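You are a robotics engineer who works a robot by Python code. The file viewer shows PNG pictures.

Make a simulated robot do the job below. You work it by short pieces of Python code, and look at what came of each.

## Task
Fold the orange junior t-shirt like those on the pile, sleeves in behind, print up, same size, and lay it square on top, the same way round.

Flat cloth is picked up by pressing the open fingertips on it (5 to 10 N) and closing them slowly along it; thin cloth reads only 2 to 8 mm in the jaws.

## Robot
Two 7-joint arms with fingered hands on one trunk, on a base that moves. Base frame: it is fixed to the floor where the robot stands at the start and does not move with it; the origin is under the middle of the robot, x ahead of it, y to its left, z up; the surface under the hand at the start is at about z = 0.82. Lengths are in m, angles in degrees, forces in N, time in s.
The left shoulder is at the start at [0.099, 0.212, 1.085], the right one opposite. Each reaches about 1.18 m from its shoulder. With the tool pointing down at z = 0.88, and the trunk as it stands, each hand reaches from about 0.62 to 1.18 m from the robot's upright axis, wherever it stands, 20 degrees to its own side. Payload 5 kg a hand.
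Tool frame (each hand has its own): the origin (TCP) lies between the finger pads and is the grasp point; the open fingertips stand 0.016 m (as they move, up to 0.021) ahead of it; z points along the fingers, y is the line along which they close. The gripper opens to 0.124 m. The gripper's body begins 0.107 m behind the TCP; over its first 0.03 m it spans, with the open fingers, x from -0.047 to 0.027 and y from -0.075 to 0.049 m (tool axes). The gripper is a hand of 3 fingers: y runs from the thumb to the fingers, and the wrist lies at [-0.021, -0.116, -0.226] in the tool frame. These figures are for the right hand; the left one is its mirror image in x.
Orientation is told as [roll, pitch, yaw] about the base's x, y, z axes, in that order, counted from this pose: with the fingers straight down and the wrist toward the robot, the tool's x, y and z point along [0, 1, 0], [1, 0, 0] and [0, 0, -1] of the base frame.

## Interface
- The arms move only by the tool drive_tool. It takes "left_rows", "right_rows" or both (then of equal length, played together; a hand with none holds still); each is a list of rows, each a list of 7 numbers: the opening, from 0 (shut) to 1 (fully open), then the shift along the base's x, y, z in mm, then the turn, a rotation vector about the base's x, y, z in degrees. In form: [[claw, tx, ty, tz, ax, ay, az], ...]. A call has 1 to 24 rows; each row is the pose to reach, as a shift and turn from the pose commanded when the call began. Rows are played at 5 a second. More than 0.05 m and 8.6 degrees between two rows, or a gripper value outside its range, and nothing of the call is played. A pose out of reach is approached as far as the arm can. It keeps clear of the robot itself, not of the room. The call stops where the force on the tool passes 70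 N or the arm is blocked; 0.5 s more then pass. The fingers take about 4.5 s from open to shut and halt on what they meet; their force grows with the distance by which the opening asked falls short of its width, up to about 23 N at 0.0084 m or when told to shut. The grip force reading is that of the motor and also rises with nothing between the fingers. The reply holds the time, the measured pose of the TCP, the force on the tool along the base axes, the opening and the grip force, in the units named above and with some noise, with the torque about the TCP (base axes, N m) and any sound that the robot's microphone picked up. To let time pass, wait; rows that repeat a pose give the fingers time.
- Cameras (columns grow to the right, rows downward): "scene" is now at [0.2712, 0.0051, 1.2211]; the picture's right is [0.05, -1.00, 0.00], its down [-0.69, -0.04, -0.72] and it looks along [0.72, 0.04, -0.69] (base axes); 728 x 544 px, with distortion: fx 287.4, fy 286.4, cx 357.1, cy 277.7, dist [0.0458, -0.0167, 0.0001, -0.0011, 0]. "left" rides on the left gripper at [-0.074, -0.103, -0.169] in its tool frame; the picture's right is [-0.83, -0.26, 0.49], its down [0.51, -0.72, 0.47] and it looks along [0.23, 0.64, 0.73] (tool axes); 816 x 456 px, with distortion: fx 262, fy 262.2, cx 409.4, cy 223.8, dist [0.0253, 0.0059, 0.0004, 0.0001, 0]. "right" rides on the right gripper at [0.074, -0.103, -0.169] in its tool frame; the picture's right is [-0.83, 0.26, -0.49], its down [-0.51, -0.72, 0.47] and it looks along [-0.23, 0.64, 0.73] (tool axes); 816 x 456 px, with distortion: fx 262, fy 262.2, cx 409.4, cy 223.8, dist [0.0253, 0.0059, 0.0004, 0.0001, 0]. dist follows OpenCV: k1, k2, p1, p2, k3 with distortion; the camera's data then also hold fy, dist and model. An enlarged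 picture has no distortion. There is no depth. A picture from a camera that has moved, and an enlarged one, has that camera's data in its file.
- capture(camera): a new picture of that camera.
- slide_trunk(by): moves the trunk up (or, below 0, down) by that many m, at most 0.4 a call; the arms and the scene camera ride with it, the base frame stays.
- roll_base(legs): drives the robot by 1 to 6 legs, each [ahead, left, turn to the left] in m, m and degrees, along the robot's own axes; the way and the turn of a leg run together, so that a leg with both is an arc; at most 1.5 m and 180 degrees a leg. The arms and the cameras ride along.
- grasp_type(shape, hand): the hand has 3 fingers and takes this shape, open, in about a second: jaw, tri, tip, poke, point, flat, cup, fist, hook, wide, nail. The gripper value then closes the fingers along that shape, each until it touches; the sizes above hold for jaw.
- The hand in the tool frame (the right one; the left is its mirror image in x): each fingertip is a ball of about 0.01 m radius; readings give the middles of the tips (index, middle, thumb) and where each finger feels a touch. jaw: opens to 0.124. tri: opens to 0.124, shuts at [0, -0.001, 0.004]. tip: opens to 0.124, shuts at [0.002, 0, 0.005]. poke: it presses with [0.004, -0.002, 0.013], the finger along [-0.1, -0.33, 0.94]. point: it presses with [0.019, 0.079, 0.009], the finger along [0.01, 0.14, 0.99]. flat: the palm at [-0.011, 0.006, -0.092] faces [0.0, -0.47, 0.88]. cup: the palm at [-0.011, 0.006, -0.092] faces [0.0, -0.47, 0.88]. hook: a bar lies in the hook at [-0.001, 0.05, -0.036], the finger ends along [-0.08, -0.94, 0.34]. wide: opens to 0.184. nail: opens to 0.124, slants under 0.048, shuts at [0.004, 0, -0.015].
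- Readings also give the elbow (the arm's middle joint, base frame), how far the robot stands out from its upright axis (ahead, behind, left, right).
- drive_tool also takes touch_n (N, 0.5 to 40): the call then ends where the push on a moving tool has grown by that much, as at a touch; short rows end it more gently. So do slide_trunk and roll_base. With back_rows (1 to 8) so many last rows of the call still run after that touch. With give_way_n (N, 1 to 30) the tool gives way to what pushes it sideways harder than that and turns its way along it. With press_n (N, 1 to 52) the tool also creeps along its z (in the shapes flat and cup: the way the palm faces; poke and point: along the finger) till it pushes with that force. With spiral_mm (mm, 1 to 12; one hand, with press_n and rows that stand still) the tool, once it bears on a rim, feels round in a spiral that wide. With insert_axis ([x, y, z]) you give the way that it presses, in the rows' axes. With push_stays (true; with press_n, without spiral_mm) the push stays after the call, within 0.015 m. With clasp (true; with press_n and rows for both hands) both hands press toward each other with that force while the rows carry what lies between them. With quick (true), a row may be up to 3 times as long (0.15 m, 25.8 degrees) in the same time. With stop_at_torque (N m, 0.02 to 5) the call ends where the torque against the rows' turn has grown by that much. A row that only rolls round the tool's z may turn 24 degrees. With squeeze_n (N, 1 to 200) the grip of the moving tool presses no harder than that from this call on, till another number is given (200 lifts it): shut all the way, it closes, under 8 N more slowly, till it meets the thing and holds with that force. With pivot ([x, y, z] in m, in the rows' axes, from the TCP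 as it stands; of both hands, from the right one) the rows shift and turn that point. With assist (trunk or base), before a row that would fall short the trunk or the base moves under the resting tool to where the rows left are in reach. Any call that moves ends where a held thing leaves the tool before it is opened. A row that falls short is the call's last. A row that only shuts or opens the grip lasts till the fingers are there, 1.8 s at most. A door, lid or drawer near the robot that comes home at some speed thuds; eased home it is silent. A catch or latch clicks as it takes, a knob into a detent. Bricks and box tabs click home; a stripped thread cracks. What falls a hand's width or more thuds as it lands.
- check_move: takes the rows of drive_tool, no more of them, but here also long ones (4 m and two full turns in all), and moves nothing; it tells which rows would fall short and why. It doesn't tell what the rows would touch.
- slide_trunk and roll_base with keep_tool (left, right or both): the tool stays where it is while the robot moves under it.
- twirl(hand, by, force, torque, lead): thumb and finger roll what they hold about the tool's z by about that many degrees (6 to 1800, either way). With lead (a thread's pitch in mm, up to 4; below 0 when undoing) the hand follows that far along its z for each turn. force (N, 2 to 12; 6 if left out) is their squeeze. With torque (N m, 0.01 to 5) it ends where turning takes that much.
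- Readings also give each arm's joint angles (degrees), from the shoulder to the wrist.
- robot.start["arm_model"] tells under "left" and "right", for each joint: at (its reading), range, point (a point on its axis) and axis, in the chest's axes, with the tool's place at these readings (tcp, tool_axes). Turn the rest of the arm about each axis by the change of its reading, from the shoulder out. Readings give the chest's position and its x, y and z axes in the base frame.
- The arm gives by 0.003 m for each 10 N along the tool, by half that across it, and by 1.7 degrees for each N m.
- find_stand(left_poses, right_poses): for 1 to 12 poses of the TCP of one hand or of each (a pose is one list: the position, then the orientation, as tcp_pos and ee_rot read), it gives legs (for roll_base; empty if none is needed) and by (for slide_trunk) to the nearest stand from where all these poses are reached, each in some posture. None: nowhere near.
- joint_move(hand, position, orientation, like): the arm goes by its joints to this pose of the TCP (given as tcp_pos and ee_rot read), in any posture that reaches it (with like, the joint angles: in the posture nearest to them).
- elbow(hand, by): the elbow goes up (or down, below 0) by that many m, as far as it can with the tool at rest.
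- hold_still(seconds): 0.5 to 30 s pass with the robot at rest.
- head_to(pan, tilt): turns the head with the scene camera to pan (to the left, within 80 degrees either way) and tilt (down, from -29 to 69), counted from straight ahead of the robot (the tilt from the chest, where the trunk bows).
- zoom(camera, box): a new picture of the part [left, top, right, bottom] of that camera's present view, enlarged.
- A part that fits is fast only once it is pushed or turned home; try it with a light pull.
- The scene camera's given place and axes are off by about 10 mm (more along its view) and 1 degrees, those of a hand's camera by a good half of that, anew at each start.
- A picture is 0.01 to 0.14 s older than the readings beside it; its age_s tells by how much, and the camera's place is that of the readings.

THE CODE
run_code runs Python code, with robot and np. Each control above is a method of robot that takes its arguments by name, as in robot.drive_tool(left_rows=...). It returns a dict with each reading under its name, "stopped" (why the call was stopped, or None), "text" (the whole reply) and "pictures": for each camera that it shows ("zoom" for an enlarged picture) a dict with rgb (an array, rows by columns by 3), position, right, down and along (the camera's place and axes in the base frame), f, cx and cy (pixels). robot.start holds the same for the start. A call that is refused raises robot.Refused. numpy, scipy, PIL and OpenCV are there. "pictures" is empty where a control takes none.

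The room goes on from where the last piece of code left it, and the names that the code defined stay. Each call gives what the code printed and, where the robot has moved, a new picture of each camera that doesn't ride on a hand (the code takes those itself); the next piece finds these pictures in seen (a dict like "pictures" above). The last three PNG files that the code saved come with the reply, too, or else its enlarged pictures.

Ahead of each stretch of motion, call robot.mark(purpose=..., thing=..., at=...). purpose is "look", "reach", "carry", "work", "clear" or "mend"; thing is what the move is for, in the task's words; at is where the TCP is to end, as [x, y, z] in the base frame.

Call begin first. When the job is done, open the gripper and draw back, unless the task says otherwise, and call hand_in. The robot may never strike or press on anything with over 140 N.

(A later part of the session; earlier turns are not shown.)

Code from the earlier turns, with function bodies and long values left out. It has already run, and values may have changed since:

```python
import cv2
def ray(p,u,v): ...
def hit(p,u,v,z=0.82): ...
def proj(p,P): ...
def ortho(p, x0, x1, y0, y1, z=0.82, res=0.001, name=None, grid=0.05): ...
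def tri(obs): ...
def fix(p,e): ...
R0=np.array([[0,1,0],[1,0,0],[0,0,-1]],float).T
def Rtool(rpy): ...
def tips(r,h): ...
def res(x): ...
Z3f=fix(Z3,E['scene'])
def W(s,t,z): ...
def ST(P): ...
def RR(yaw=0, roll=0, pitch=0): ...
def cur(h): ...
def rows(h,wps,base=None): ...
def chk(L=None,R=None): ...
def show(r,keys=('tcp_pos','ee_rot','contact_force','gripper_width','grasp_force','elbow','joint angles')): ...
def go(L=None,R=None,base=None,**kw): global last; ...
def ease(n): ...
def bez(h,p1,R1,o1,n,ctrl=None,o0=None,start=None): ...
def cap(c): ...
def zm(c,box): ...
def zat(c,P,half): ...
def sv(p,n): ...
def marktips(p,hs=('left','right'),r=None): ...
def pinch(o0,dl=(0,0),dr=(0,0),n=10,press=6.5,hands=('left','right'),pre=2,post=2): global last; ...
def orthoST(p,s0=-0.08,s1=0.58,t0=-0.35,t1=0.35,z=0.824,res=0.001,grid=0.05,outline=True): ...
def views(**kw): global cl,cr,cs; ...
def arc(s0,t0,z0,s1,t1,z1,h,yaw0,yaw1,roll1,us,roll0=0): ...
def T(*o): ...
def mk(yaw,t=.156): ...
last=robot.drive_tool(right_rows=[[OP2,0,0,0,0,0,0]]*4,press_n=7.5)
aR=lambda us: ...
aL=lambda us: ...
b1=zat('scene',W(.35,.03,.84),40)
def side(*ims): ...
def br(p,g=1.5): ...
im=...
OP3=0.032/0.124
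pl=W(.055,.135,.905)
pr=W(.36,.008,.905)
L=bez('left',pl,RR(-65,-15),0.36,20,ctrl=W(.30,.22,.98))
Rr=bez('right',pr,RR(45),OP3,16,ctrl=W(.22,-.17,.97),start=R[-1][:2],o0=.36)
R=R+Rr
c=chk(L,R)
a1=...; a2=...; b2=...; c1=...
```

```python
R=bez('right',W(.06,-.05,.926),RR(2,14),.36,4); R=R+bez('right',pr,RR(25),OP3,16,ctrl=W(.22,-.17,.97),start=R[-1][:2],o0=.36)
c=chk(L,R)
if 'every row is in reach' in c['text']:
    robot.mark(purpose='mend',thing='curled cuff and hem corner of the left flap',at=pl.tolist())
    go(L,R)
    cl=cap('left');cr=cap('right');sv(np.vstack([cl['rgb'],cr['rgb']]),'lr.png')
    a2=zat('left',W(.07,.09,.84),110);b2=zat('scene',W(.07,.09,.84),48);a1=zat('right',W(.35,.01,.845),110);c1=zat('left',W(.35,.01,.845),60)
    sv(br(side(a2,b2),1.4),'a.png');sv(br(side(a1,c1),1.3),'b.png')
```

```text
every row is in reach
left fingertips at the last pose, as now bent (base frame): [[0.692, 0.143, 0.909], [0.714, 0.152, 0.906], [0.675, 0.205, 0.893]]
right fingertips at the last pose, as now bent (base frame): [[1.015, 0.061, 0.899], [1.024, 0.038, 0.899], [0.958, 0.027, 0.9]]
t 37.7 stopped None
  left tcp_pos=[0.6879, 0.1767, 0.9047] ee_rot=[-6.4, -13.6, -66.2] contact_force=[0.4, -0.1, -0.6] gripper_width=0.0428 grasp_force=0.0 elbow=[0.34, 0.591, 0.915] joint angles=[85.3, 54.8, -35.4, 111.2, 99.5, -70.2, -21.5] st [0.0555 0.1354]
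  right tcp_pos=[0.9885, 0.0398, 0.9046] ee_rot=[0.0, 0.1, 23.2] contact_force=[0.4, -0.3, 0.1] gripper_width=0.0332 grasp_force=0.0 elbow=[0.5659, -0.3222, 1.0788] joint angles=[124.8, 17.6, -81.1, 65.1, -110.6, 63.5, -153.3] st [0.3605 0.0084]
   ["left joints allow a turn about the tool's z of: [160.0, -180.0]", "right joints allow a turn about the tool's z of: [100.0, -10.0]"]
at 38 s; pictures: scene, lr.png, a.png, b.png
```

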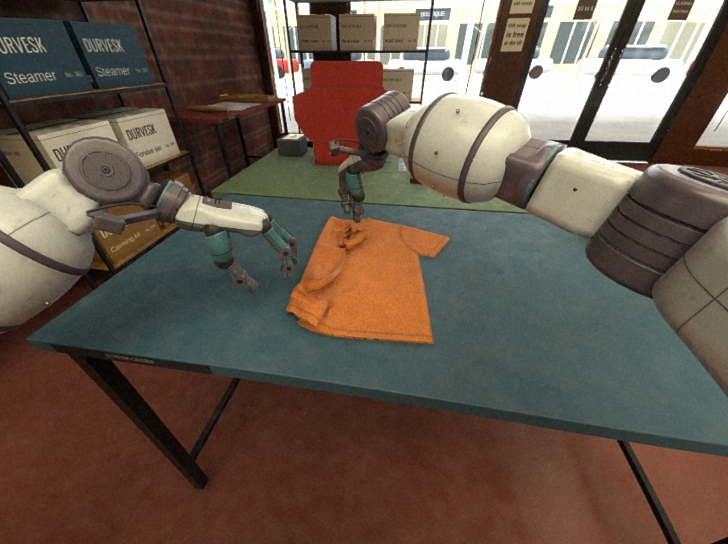

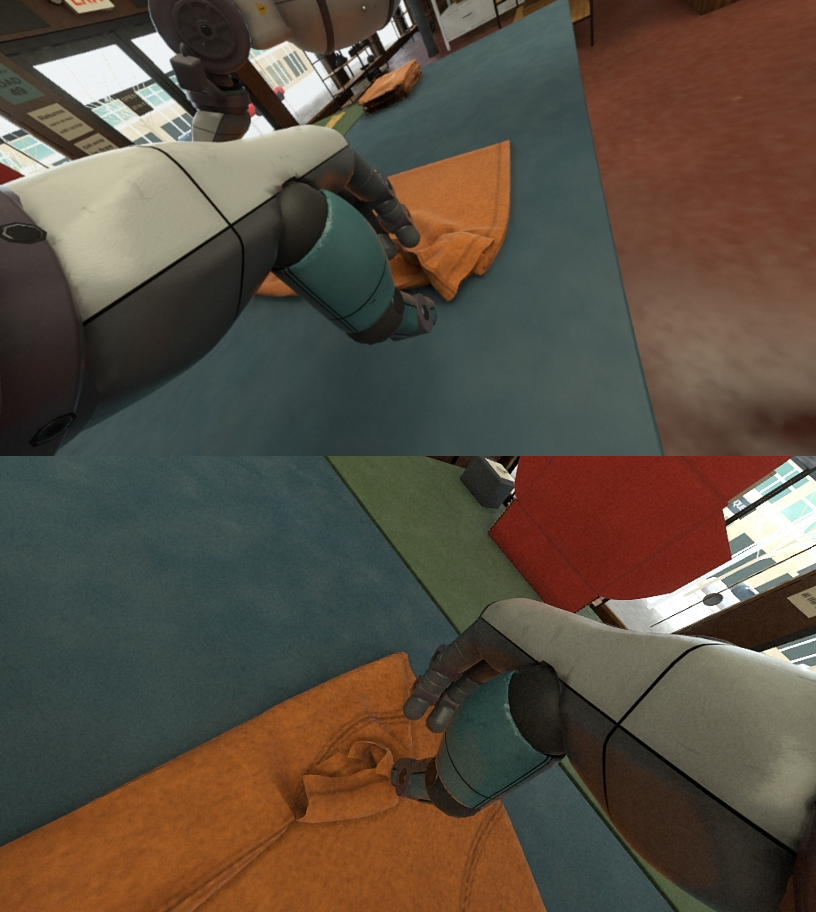

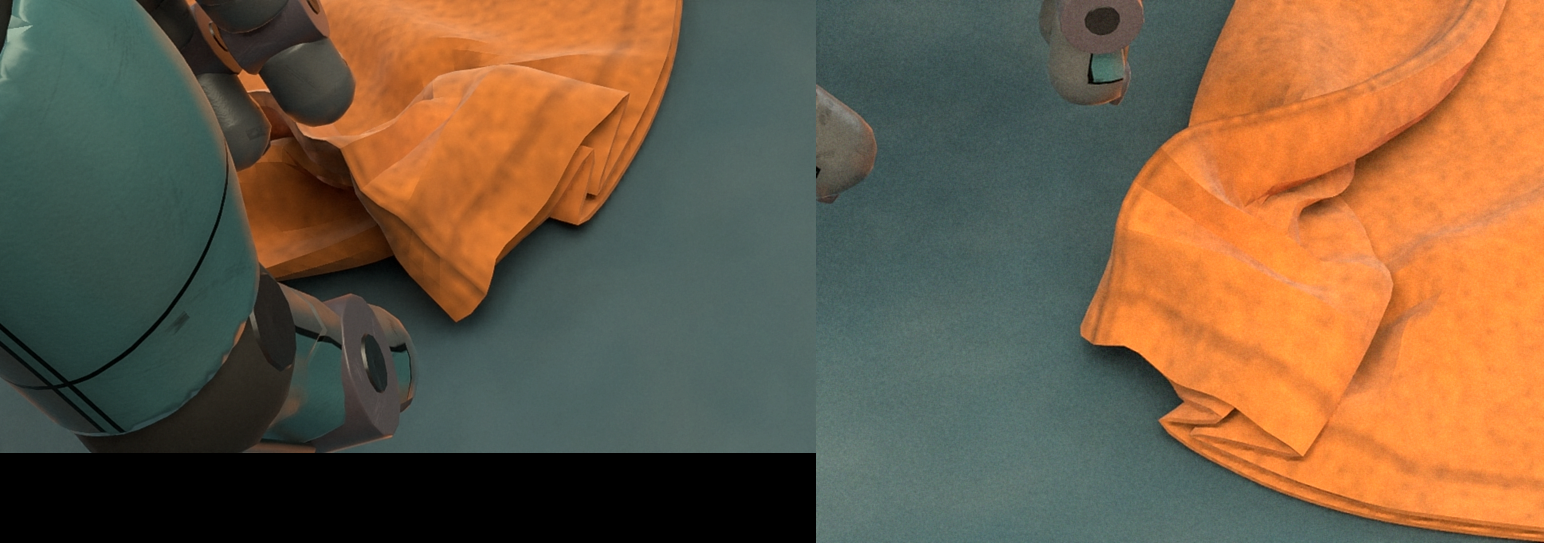

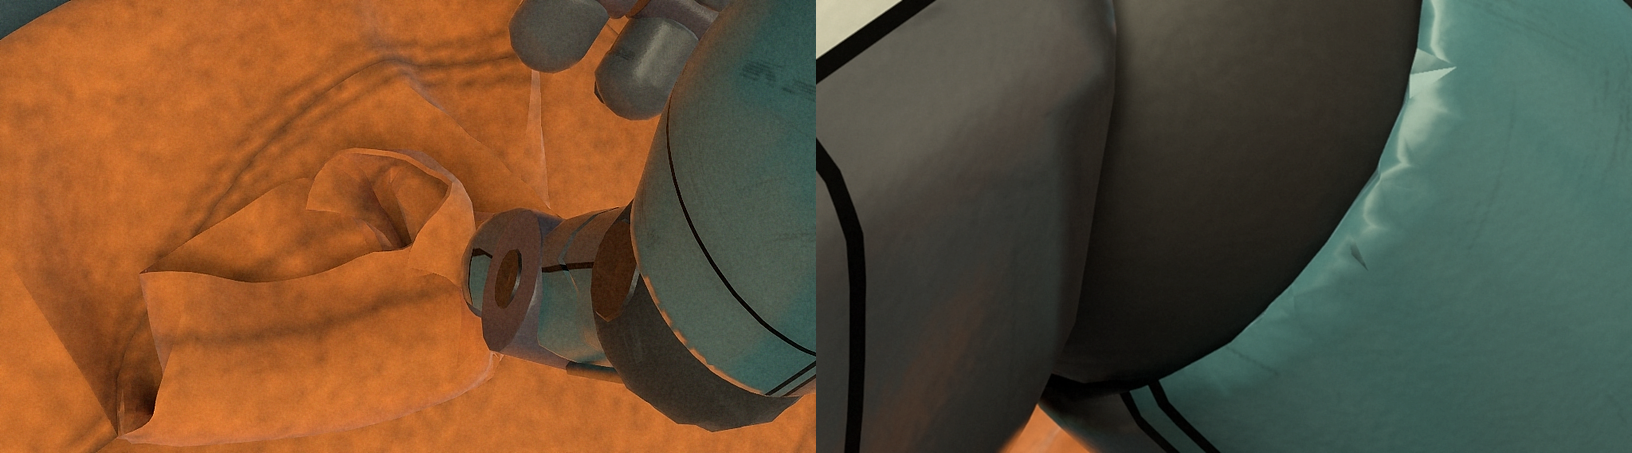

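```python
print('corner',T((a2,457,321),(b2,1086-816,338)))
print('hem v',T((a2,495,262),(b2,1129-816,346)))
print('inner loop',T((a2,629,93),(b2,1303-816,456)))
print('outer fold',T((a2,580,225),(b2,1159-816,422)))
print('crease1',T((a2,361,188),(b2,1135-816,183)))
print('crease2',T((a2,340,148),(b2,1163-816,146)))
print('stitch',T((a2,430,275),(b2,1105-816,285)))
print('inner far',T((a2,436,78),(b2,1391-816,275)))
print('peak',T((a1,455,182),(b1,1238-816,203)), 'v3',T((a1,307,210),(b1,1173-816,311)),'lo',T((a1,141,272),(b1,1143-816,334)))
ZP=zat('left',[1.02,-0.7,0.85],68); sv(cv2.resize(br(ZP,1.3),None,fx=2,fy=2,interpolation=cv2.INTER_CUBIC),'a.png')
ZP2=zat('scene',[1.02,-0.7,0.85],75); sv(ZP2,'b.png')
```

```text
corner (array([0.0562, 0.1139, 0.8287]), [np.float64(0.0007), np.float64(0.0007)])
hem v (array([0.0459, 0.0994, 0.8354]), [np.float64(0.0005), np.float64(0.0005)])
inner loop (array([0.0106, 0.0466, 0.8374]), [np.float64(0.0), np.float64(0.0)])
outer fold (array([0.0243, 0.0865, 0.8313]), [np.float64(0.0002), np.float64(0.0002)])
crease1 (array([0.0696, 0.0987, 0.8712]), [np.float64(0.0), np.float64(0.0)])
crease2 (array([0.0738, 0.0914, 0.88  ]), [np.float64(0.0004), np.float64(0.0004)])
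stitch (array([0.0599, 0.1081, 0.8437]), [np.float64(0.0002), np.float64(0.0002)])
inner far (array([0.071 , 0.0344, 0.8426]), [np.float64(0.0), np.float64(0.0)])
peak (array([0.358 , 0.0129, 0.8622]), [np.float64(0.0005), np.float64(0.0005)]) v3 (array([0.3366, 0.0304, 0.8364]), [np.float64(0.0009), np.float64(0.0009)]) lo (array([0.2967, 0.0387, 0.851 ]), [np.float64(0.0037), np.float64(0.0037)])
at 38 s; pictures: a.png, b.png
```

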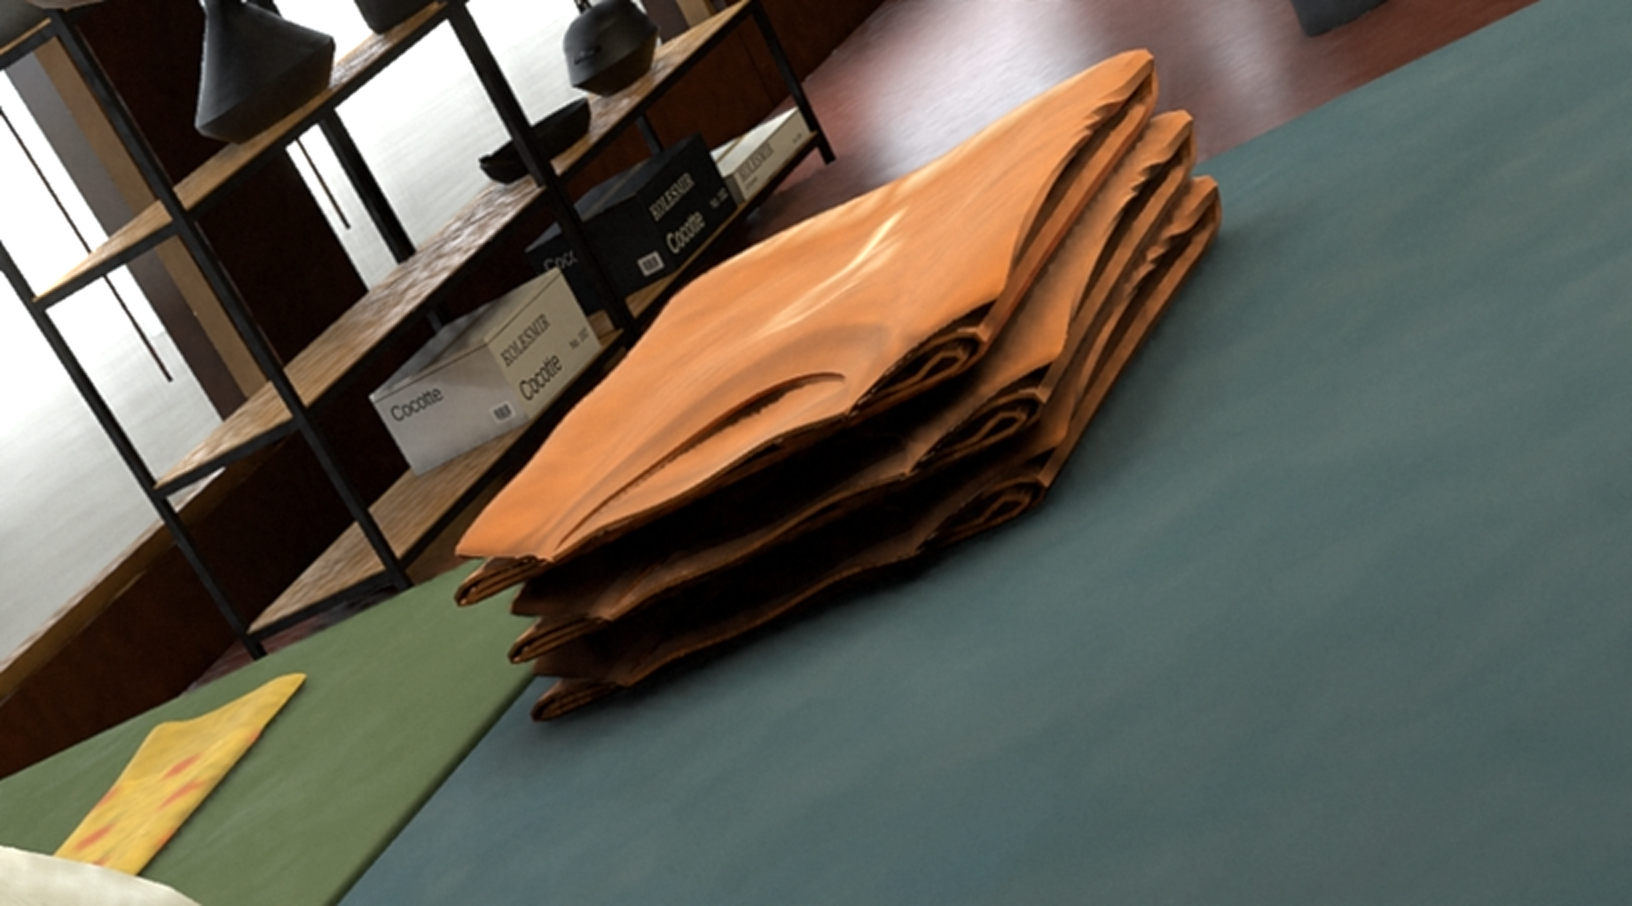

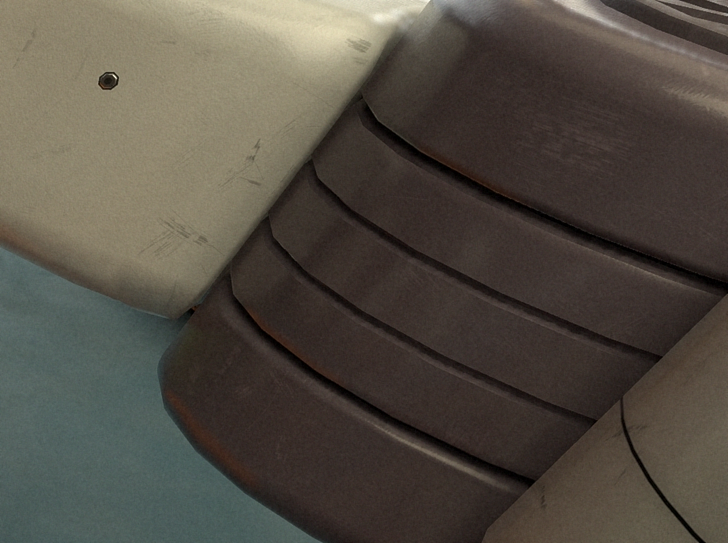

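```python
PILE={}
for n,p3,pl_ in [('neckN',(423,620),(846,416)),('neckF',(207,492),(553,560)),('shN',(622,640),(998,300)),('shF',(205,405),(455,551)),('foldN',(1220,462),(1152,58)),('foldF',(790,273),(675,297)),
                 ('hemF',(183,436),(457,602)),('hemN',(577,665),(990,345)),('hemF1',(190,516),(510,660)),('hemN1',(590,748),(1046,405)),('hemF0',(204,565),(532,718)),('hemN0',(572,808),(1047,492)),
                 ('foldN1',(1224,540),(1192,120)),('foldN0',(1217,605),(1219,190)),('stem',(930,396),(903,211)),('neckN1',(440,707),(905,474)),('neckN0',(425,765),(918,551))]:
    P,e=tri([(Z3f,p3[0]/2,p3[1]/2),(ZP,pl_[0]/2,pl_[1]/2)]); PILE[n]=P; print(n,P.round(4),e[0])
for a_,b_ in(('shN','shF'),('foldN','foldF'),('hemN','hemF'),('hemN1','hemF1'),('hemN0','hemF0'),('neckN','neckF')): print(a_,np.linalg.norm(PILE[a_]-PILE[b_]).round(4))
```

```text
neckN [ 0.9611 -0.5919  0.8755] 0.0016
neckF [ 1.0651 -0.5973  0.875 ] 0.0014
shN [ 0.9179 -0.6197  0.8787] 0.002
shF [ 1.1063 -0.6238  0.8829] 0.0026
foldN [ 0.9128 -0.8211  0.8822] 0.0025
foldF [ 1.1004 -0.8333  0.8835] 0.0033
hemF [ 1.1139 -0.6215  0.8713] 0.0018
hemN [ 0.9222 -0.6098  0.8722] 0.0012
hemF1 [ 1.1065 -0.6184  0.8507] 0.002
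hemN1 [ 0.9147 -0.6087  0.8529] 0.0009
hemF0 [ 1.1166 -0.6294  0.8302] 0.0021
hemN0 [ 0.9268 -0.6135  0.831 ] 0.0012
foldN1 [ 0.9087 -0.8217  0.8612] 0.0027
foldN0 [ 0.9109 -0.8252  0.8398] 0.0017
stem [ 0.9992 -0.7969  0.8806] 0.0025
neckN1 [ 0.9528 -0.5911  0.8556] 0.002
neckN0 [ 0.9604 -0.5925  0.8361] 0.0016
shN 0.1885
foldN 0.188
hemN 0.1921
hemN1 0.192
hemN0 0.1905
neckN 0.1041
at 38 s; pictures: none, as the robot has not moved
```

```python
TF=0.095
OP4=0.027/0.124
pl=W(.0564,.1007,.848); pl0=W(.058,.138,.860); Rl=RR(-20,-30)
L=bez('left',pl0,Rl,OP4,8,ctrl=W(.056,.145,.885)); L+=bez('left',pl,Rl,OP4,5,o0=OP4,start=(pl0,Rl),ctrl=W(.058,.12,.85))
pr=W(.360,.009,.854)
R=bez('right',pr,RR(22),OP3,13)
c=chk(L,R)
if 'every row is in reach' in c['text']:
    robot.mark(purpose='mend',thing='curled cuff and hem corner of the left flap',at=pl.tolist())
    go(L,R,touch_n=6) if False else go(L,R)
    a2=zat('left',W(.06,.09,.845),120);b2=zat('scene',W(.06,.09,.85),48);a1=zat('right',W(.35,.01,.845),120);b1=zat('scene',W(.35,.01,.85),36)
    sv(br(side(marktips(a2),b2),1.3),'a.png');sv(br(side(marktips(a1),b1),1.3),'b.png')
```

```text
every row is in reach
left fingertips at the last pose, as now bent (base frame): [[0.713, 0.122, 0.853], [0.723, 0.141, 0.842], [0.657, 0.151, 0.839]]
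right fingertips at the last pose, as now bent (base frame): [[1.01, 0.057, 0.849], [1.018, 0.034, 0.85], [0.963, 0.031, 0.85]]
t 40.6 stopped None
  left tcp_pos=[0.6876, 0.1421, 0.8478] ee_rot=[-28.6, -9.6, -19.5] contact_force=[0.1, 0.0, -0.6] gripper_width=0.026 grasp_force=0.0 elbow=[0.289, 0.609, 0.8929] joint angles=[74.7, 58.6, -37.0, 122.3, 70.7, -53.6, 37.4] st [0.0564 0.1008]
  right tcp_pos=[0.9886, 0.0407, 0.8534] ee_rot=[0.1, 0.1, 20.2] contact_force=[0.4, -0.2, 0.1] gripper_width=0.0332 grasp_force=0.0 elbow=[0.5649, -0.3231, 1.0549] joint angles=[122.0, 17.6, -82.9, 65.9, -114.5, 61.3, -148.0] st [0.3605 0.0093]
   ["left joints allow a turn about the tool's z of: [200.0, -130.0]", "right joints allow a turn about the tool's z of: [100.0, -10.0]"]
at 41 s; pictures: scene, a.png, b.png
```

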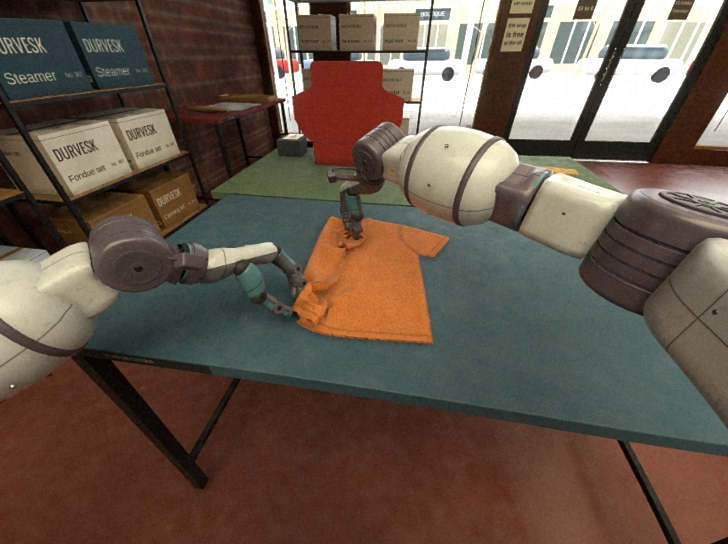

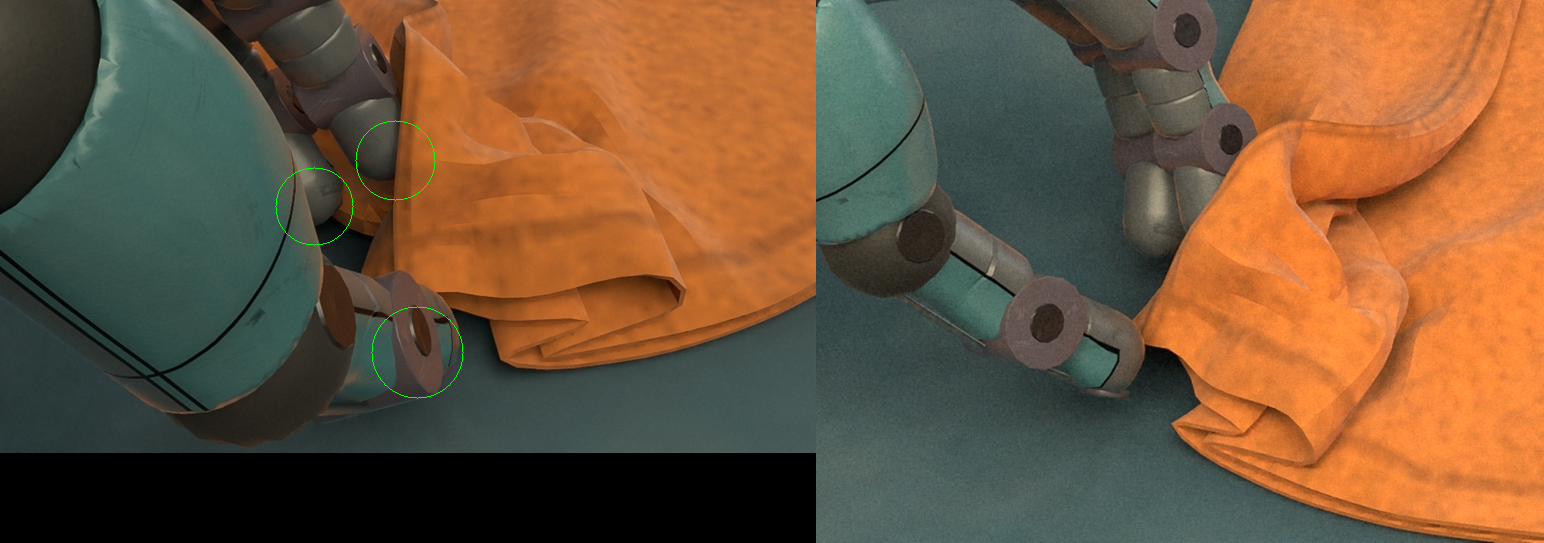

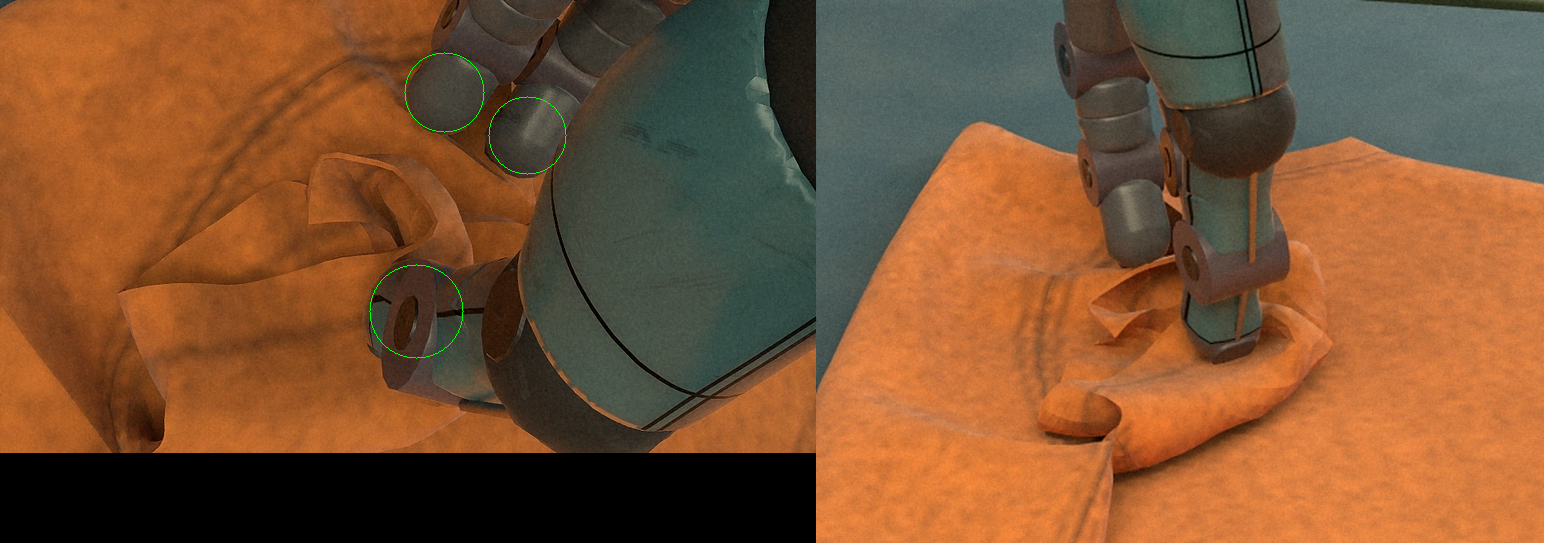

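```python
for h in('left','right'):
    tp=tips(last,h); print(h,np.c_[ST(tp),tp[:,2]].round(4))
print('corner',T((a2,363,273),(b2,1138-816,322)),T((a2,363,273),(b2,1145-816,343)))
print('hem v',T((a2,437,293),(b2,1174-816,350)))
print('stitch',T((a2,397,237),(b2,1168-816,280)))
print('crease1',T((a2,400,160),(b2,1207-816,205)))
print('apex',T((a2,405,22),(b2,1277-816,125)))
print('v3',T((a1,309,223),(b1,1116-816,338)),'v4',T((a1,322,156),(b1,1088-816,307)),'peak',T((a1,420,165),(b1,1172-816,258)))
def draw(p,pts,im=None):
    im=br(p,1.3) if im is None else im
    for P in pts:
        uv=proj(p,P)[0]; cv2.drawMarker(im,tuple(int(a) for a in uv),(0,255,255),0,14,1)
    return im
tp=tips(last,'left'); m=(tp[0]+tp[2])/2
b3=zat('scene',m,30); a3=zat('left',m,70)
sv(side(draw(a3,[m],br(marktips(a3),1.3)),draw(b3,[m],br(marktips(b3),1.3))),'a.png')
```

```text
left [[0.0747 0.0842 0.8523]
 [0.0842 0.1037 0.8396]
 [0.0334 0.1061 0.8404]]
right [[ 0.3813  0.0262  0.8483]
 [ 0.3906  0.004   0.8498]
 [ 0.3355 -0.0012  0.849 ]]
corner (array([0.0604, 0.1038, 0.8349]), [np.float64(0.0017), np.float64(0.0017)]) (array([0.0627, 0.1026, 0.8281]), [np.float64(0.0039), np.float64(0.0039)])
hem v (array([0.0472, 0.0917, 0.8357]), [np.float64(0.0005), np.float64(0.0005)])
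stitch (array([0.0586, 0.0947, 0.8483]), [np.float64(0.0013), np.float64(0.0013)])
crease1 (array([0.0701, 0.086 , 0.862 ]), [np.float64(0.0034), np.float64(0.0034)])
apex (array([0.0899, 0.0691, 0.8787]), [np.float64(0.0005), np.float64(0.0005)])
v3 (array([0.3358, 0.0272, 0.8391]), [np.float64(0.0003), np.float64(0.0003)]) v4 (array([0.3478, 0.036 , 0.8416]), [np.float64(0.0005), np.float64(0.0005)]) peak (array([0.3623, 0.0168, 0.8486]), [np.float64(0.0022), np.float64(0.0022)])
at 41 s; pictures: a.png
```

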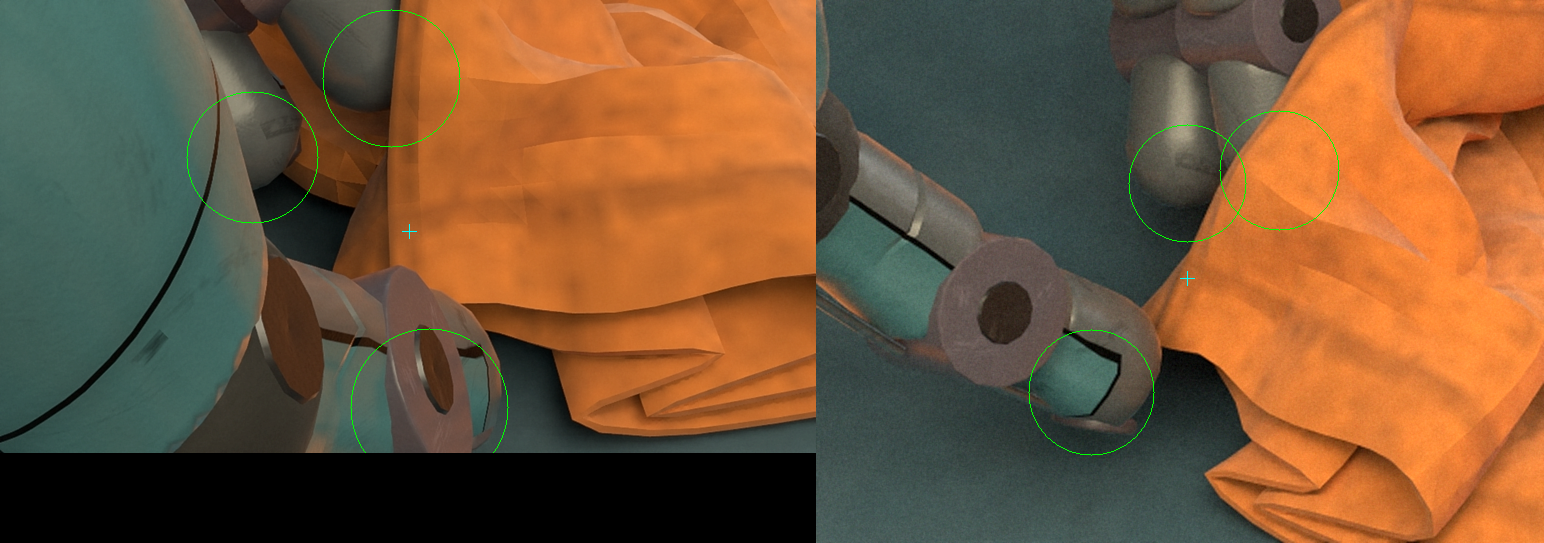

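```python
def Rm(R): return R.as_matrix()@R0
def idx_tool(h,o):
    w=o*0.124; return np.array([(-0.008 if h=='left' else 0.008),0.010+w/2,0.005])
def thumb_tool(h,o):
    w=o*0.124; return np.array([0,-0.010-w/2+0.005*max(0,1-w/0.02),0.003])
I0=tips(last,'left')[0]; I1=W(.076,.081,.850)
L=[]
for u,o in zip([.3,.6,.85,1,1,1,1,1,1,1,1],[OP4,OP4,.2,.17,.13,.09,.06,.03,0,0,0]):
    Rk=RR(-20+23*u,-30+3*u); L.append((I0+(I1-I0)*u-Rm(Rk)@idx_tool('left',o),Rk,o))
pr=W(.361,.010,.850)
R=[(cur('right')[0]+(pr-cur('right')[0])*min(1,(i+1)/3),RR(22),o) for i,o in enumerate([OP3,OP3,.22,.18,.14,.10,.07,.04,0,0,0])]
print([np.r_[ST(l[0]),l[0][2]].round(3) for l in L[::2]])
robot.mark(purpose='mend',thing='curled cuff and hem corner of the left flap',at=L[-1][0].tolist())
go(L,R); print(last['left_fingertips'],last['right_fingertips'])
a2=zat('left',last['left_tcp_pos'],110);b2=zat('scene',last['left_tcp_pos'],42);a1=zat('right',last['right_tcp_pos'],120);b1=zat('scene',last['right_tcp_pos'],36)
sv(br(side(a2,b2),1.3),'a.png');sv(br(side(a1,b1),1.3),'b.png')
```

```text
[array([0.054, 0.097, 0.85 ]), array([0.053, 0.091, 0.851]), array([0.058, 0.09 , 0.851]), array([0.062, 0.09 , 0.851]), array([0.066, 0.09 , 0.851]), array([0.066, 0.09 , 0.851])]
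t 43.4 stopped None
  left tcp_pos=[0.6972, 0.1311, 0.8519] ee_rot=[-27.1, 1.1, 1.2] contact_force=[0.3, 0.2, -0.3] gripper_width=0.0 grasp_force=22.4 elbow=[0.3329, 0.578, 0.8799] joint angles=[80.0, 52.6, -39.4, 125.5, 54.7, -73.6, 66.9] st [0.0663 0.0901]
  right tcp_pos=[0.9885, 0.0417, 0.8503] ee_rot=[0.1, 0.0, 20.2] contact_force=[0.3, 0.2, 0.2] gripper_width=0.005 grasp_force=22.7 elbow=[0.5651, -0.3218, 1.0531] joint angles=[121.9, 17.5, -83.0, 65.9, -114.7, 61.1, -147.9] st [0.3604 0.0103]
   ["left joints allow a turn about the tool's z of: [230.0, -110.0]", "right joints allow a turn about the tool's z of: [100.0, -10.0]"]
[[-0.0096, 0.0087, 0.0064], [0.0162, 0.0044, 0.0046], [-0.0003, -0.0092, 0.0051]] [[0.0079, 0.0118, 0.0051], [-0.0151, 0.0081, 0.0018], [0.0007, -0.0056, 0.0011]]
at 44 s; pictures: scene, a.png, b.png
```

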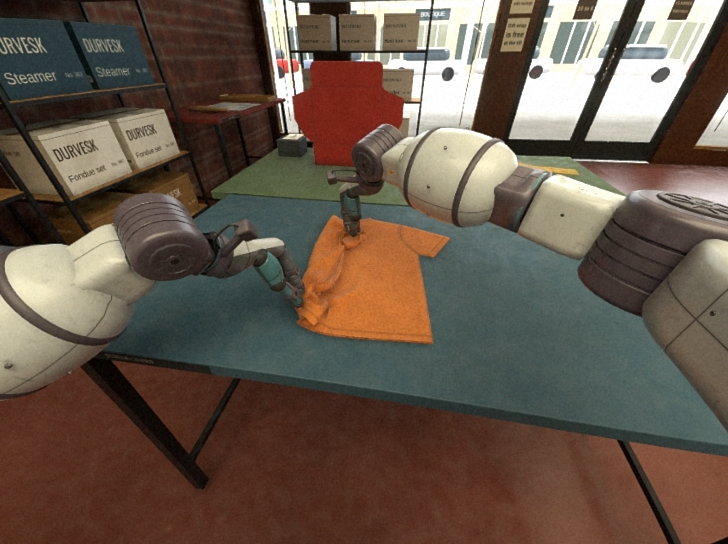

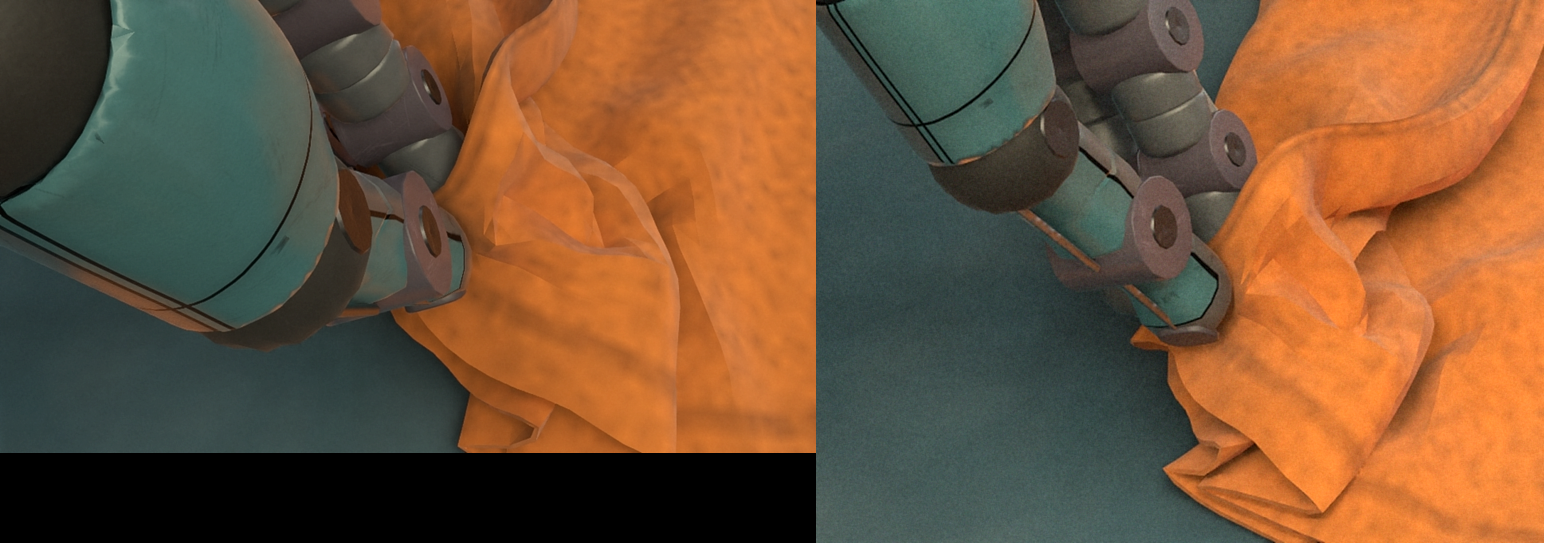

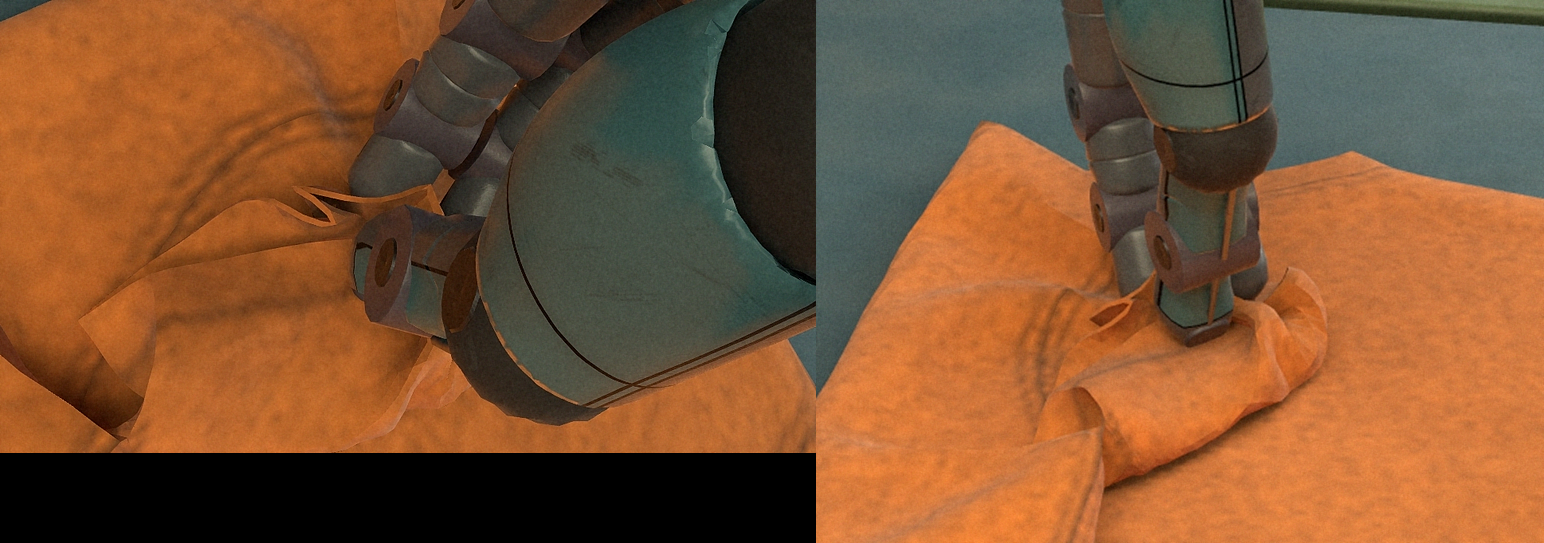

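```python
L=bez('left',W(.045,.100,.885),RR(3,-20),0,6,o0=0); R=bez('right',W(.368,.04,.905),RR(18),0,6,o0=0,ctrl=W(.362,.015,.885))
robot.mark(purpose='mend',thing='lay the left flap again',at=L[-1][0].tolist())
go(L,R); print(last['left_fingertips'],last['right_fingertips'])
a2=zat('left',last['left_tcp_pos'],160);b2=zat('scene',W(.06,.08,.86),55);a1=zat('right',last['right_tcp_pos'],200);b1=zat('scene',W(.35,.04,.87),48)
sv(br(side(a2,b2),1.3),'a.png');sv(br(side(a1,b1),1.3),'b.png')
```

```text
t 45.5 stopped None
  left tcp_pos=[0.675, 0.1419, 0.8847] ee_rot=[-19.9, 1.1, 1.0] contact_force=[0.5, -0.2, -0.2] gripper_width=0.0 grasp_force=22.9 elbow=[0.3498, 0.58, 0.908] joint angles=[85.9, 53.1, -40.9, 128.9, 55.6, -82.9, 67.2] st [0.0438 0.1001]
  right tcp_pos=[0.9971, 0.0704, 0.905] ee_rot=[-0.1, 0.0, 16.1] contact_force=[0.2, -0.1, -0.2] gripper_width=0.0029 grasp_force=22.9 elbow=[0.5732, -0.2859, 1.0851] joint angles=[125.7, 13.2, -82.6, 61.8, -114.8, 65.2, -144.3] st [0.3681 0.0392]
   ["left joints allow a turn about the tool's z of: [230.0, -100.0]", "right joints allow a turn about the tool's z of: [80.0, -20.0]"]
[[-0.0079, 0.0094, 0.0076], [0.0151, -0.0014, 0.0024], [-0.0003, -0.0058, 0.0043]] [[0.0074, 0.0121, 0.0053], [-0.0148, 0.007, 0.0027], [0.0019, -0.0071, 0.0023]]
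at 46 s; pictures: scene, a.png, b.png
```

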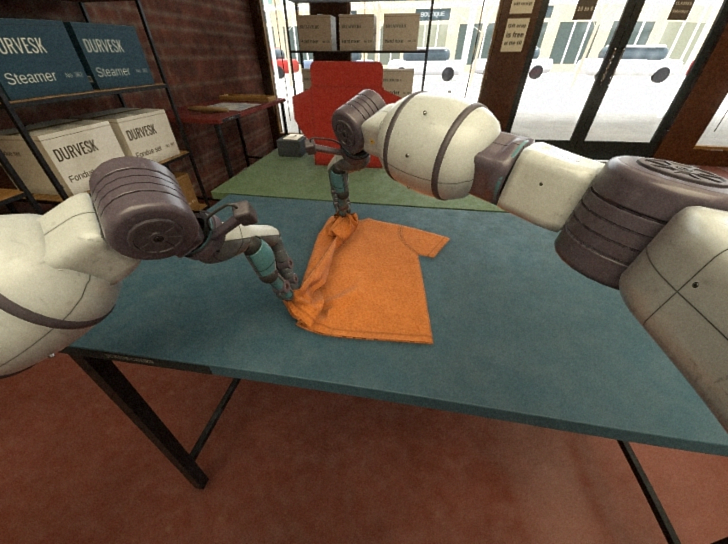

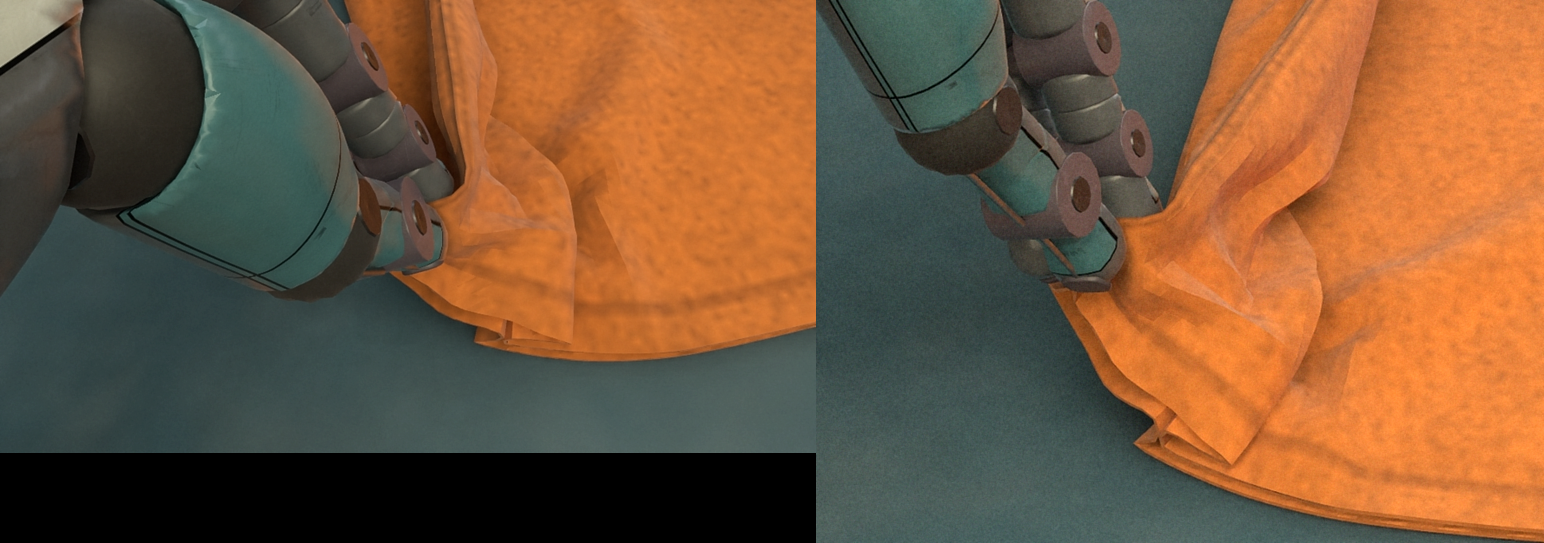

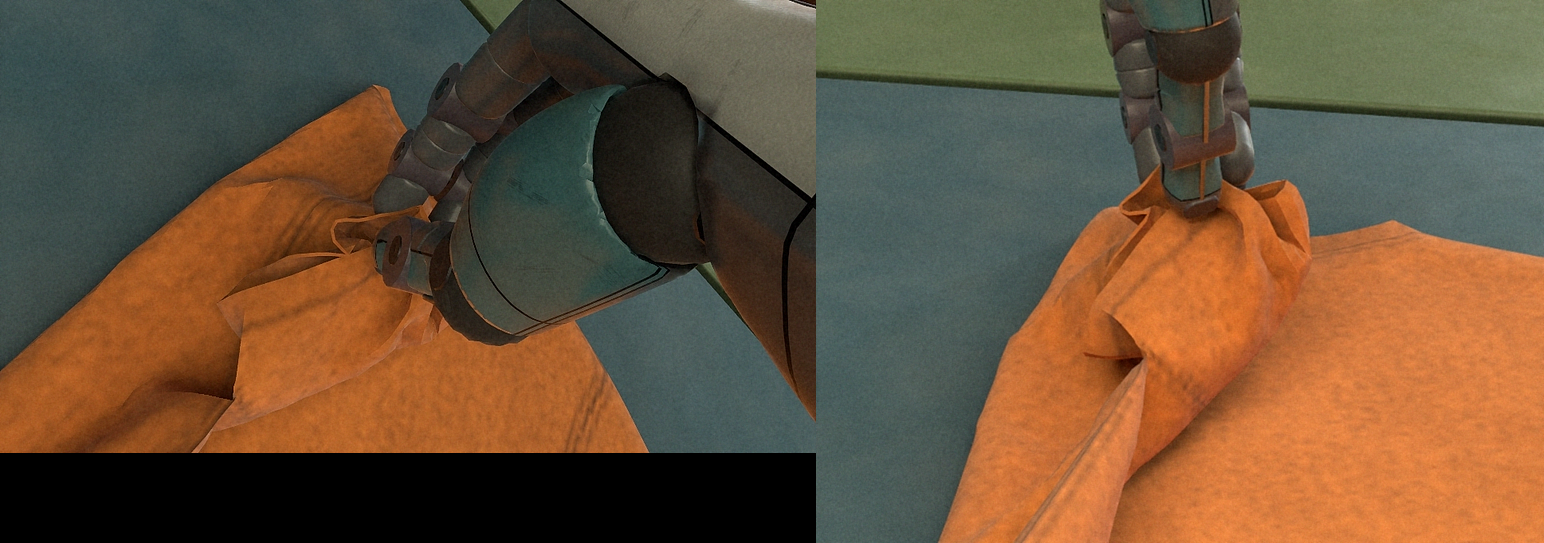

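```python
L=bez('left',W(.022,.122,.908),RR(3,-10),0,9,o0=0,ctrl=W(.03,.115,.895)); R=bez('right',W(.362,.128,.985),RR(15,0),0,9,o0=0,ctrl=W(.366,.075,.955))
c=chk(L,R)
robot.mark(purpose='mend',thing='lay the left flap again',at=L[-1][0].tolist())
go(L,R); print(last['left_fingertips'],last['right_fingertips'])
cl=cap('left');cr=cap('right');sv(np.vstack([cl['rgb'],cr['rgb']]),'lr.png')
b2=zat('scene',W(.15,.05,.88),130); sv(b2,'s.png'); sv(orthoST(b2),'o.png')
```

```text
every row is in reach
left fingertips at the last pose, as now bent (base frame): [[0.664, 0.155, 0.902], [0.653, 0.178, 0.903], [0.648, 0.163, 0.904]]
right fingertips at the last pose, as now bent (base frame): [[1.004, 0.169, 0.98], [1.004, 0.146, 0.982], [0.987, 0.159, 0.983]]
t 48.0 stopped None
  left tcp_pos=[0.6555, 0.1637, 0.9078] ee_rot=[-9.9, 0.4, 0.8] contact_force=[0.5, -0.2, -0.4] gripper_width=0.0 grasp_force=23.6 elbow=[0.3659, 0.5801, 0.9331] joint angles=[91.6, 53.2, -43.0, 131.7, 55.3, -93.1, 65.2] st [0.0236 0.1213]
  right tcp_pos=[0.9942, 0.1593, 0.9851] ee_rot=[0.1, -0.5, 12.8] contact_force=[-0.1, -0.1, -0.2] gripper_width=0.0027 grasp_force=22.4 elbow=[0.5759, -0.1971, 1.134] joint angles=[131.5, 2.5, -81.8, 52.2, -113.9, 70.0, -140.7] st [0.3623 0.128 ]
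   ["left joints allow a turn about the tool's z of: [240.0, -100.0]", "right joints allow a turn about the tool's z of: [60.0, -20.0]"]
[[-0.0079, 0.0094, 0.0076], [0.0151, -0.0014, 0.0024], [-0.0003, -0.0058, 0.0043]] [[0.0074, 0.0121, 0.0053], [-0.0148, 0.007, 0.0027], [0.0019, -0.0071, 0.0023]]
at 49 s; pictures: scene, lr.png, s.png, o.png
```

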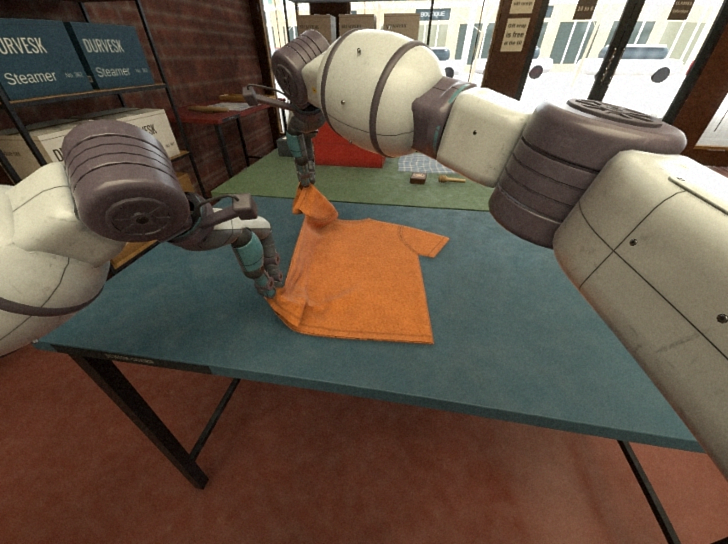

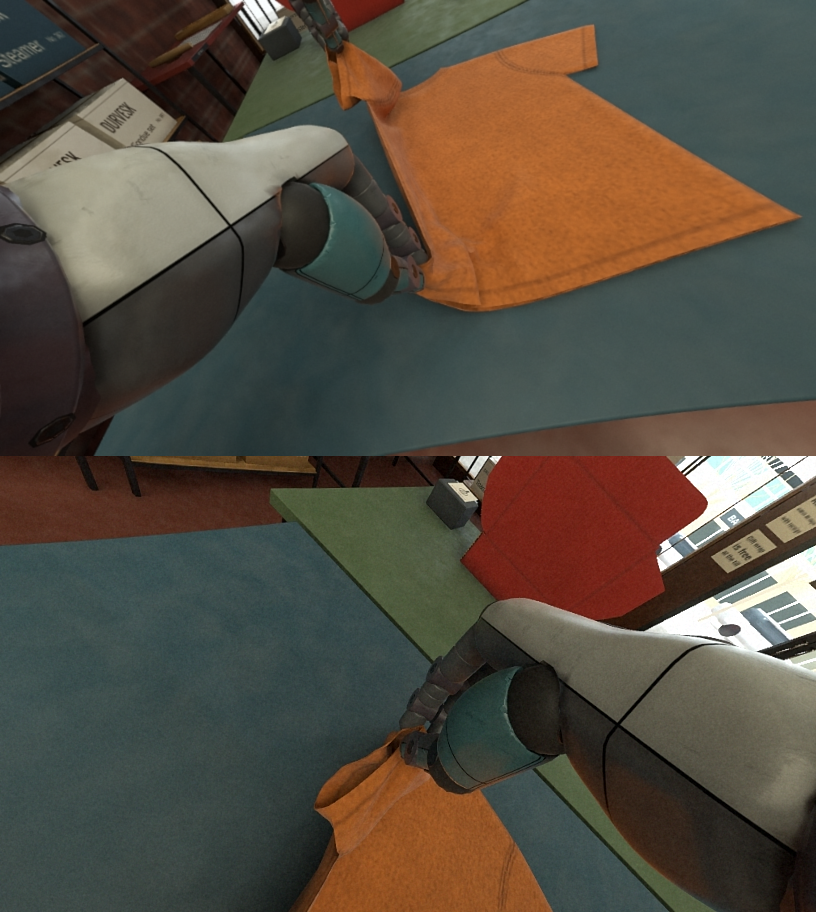

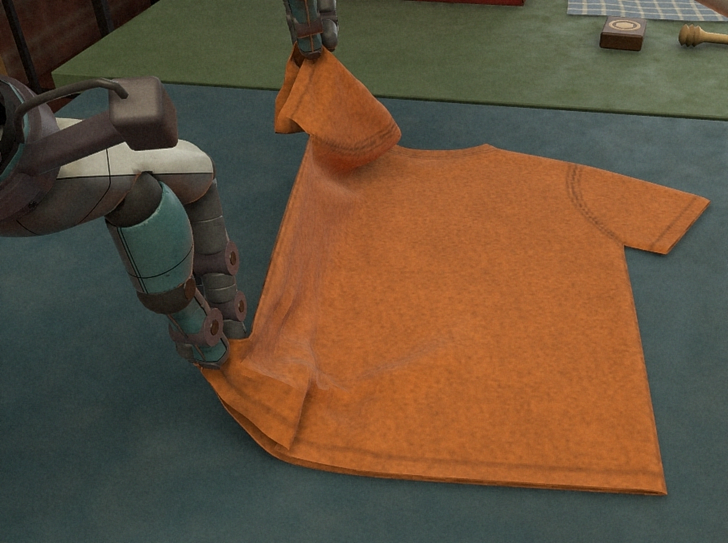

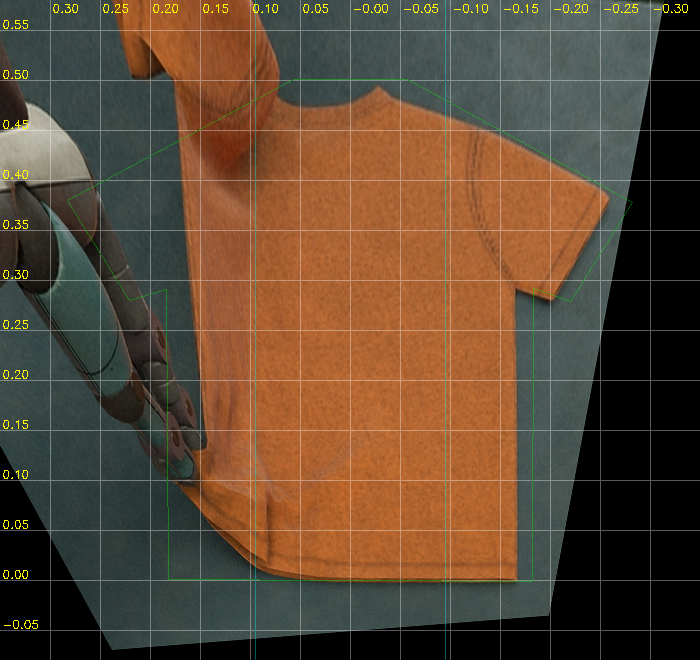

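```python
a1=zat('left',W(.40,.10,.89),75);b1=zat('scene',W(.40,.10,.89),52);a3=zat('right',W(.36,.12,.88),200)
sv(br(side(a1,b1),1.3),'a.png');sv(br(a3,1.5),'b.png')
```

```text
at 49 s; pictures: a.png, b.png
```

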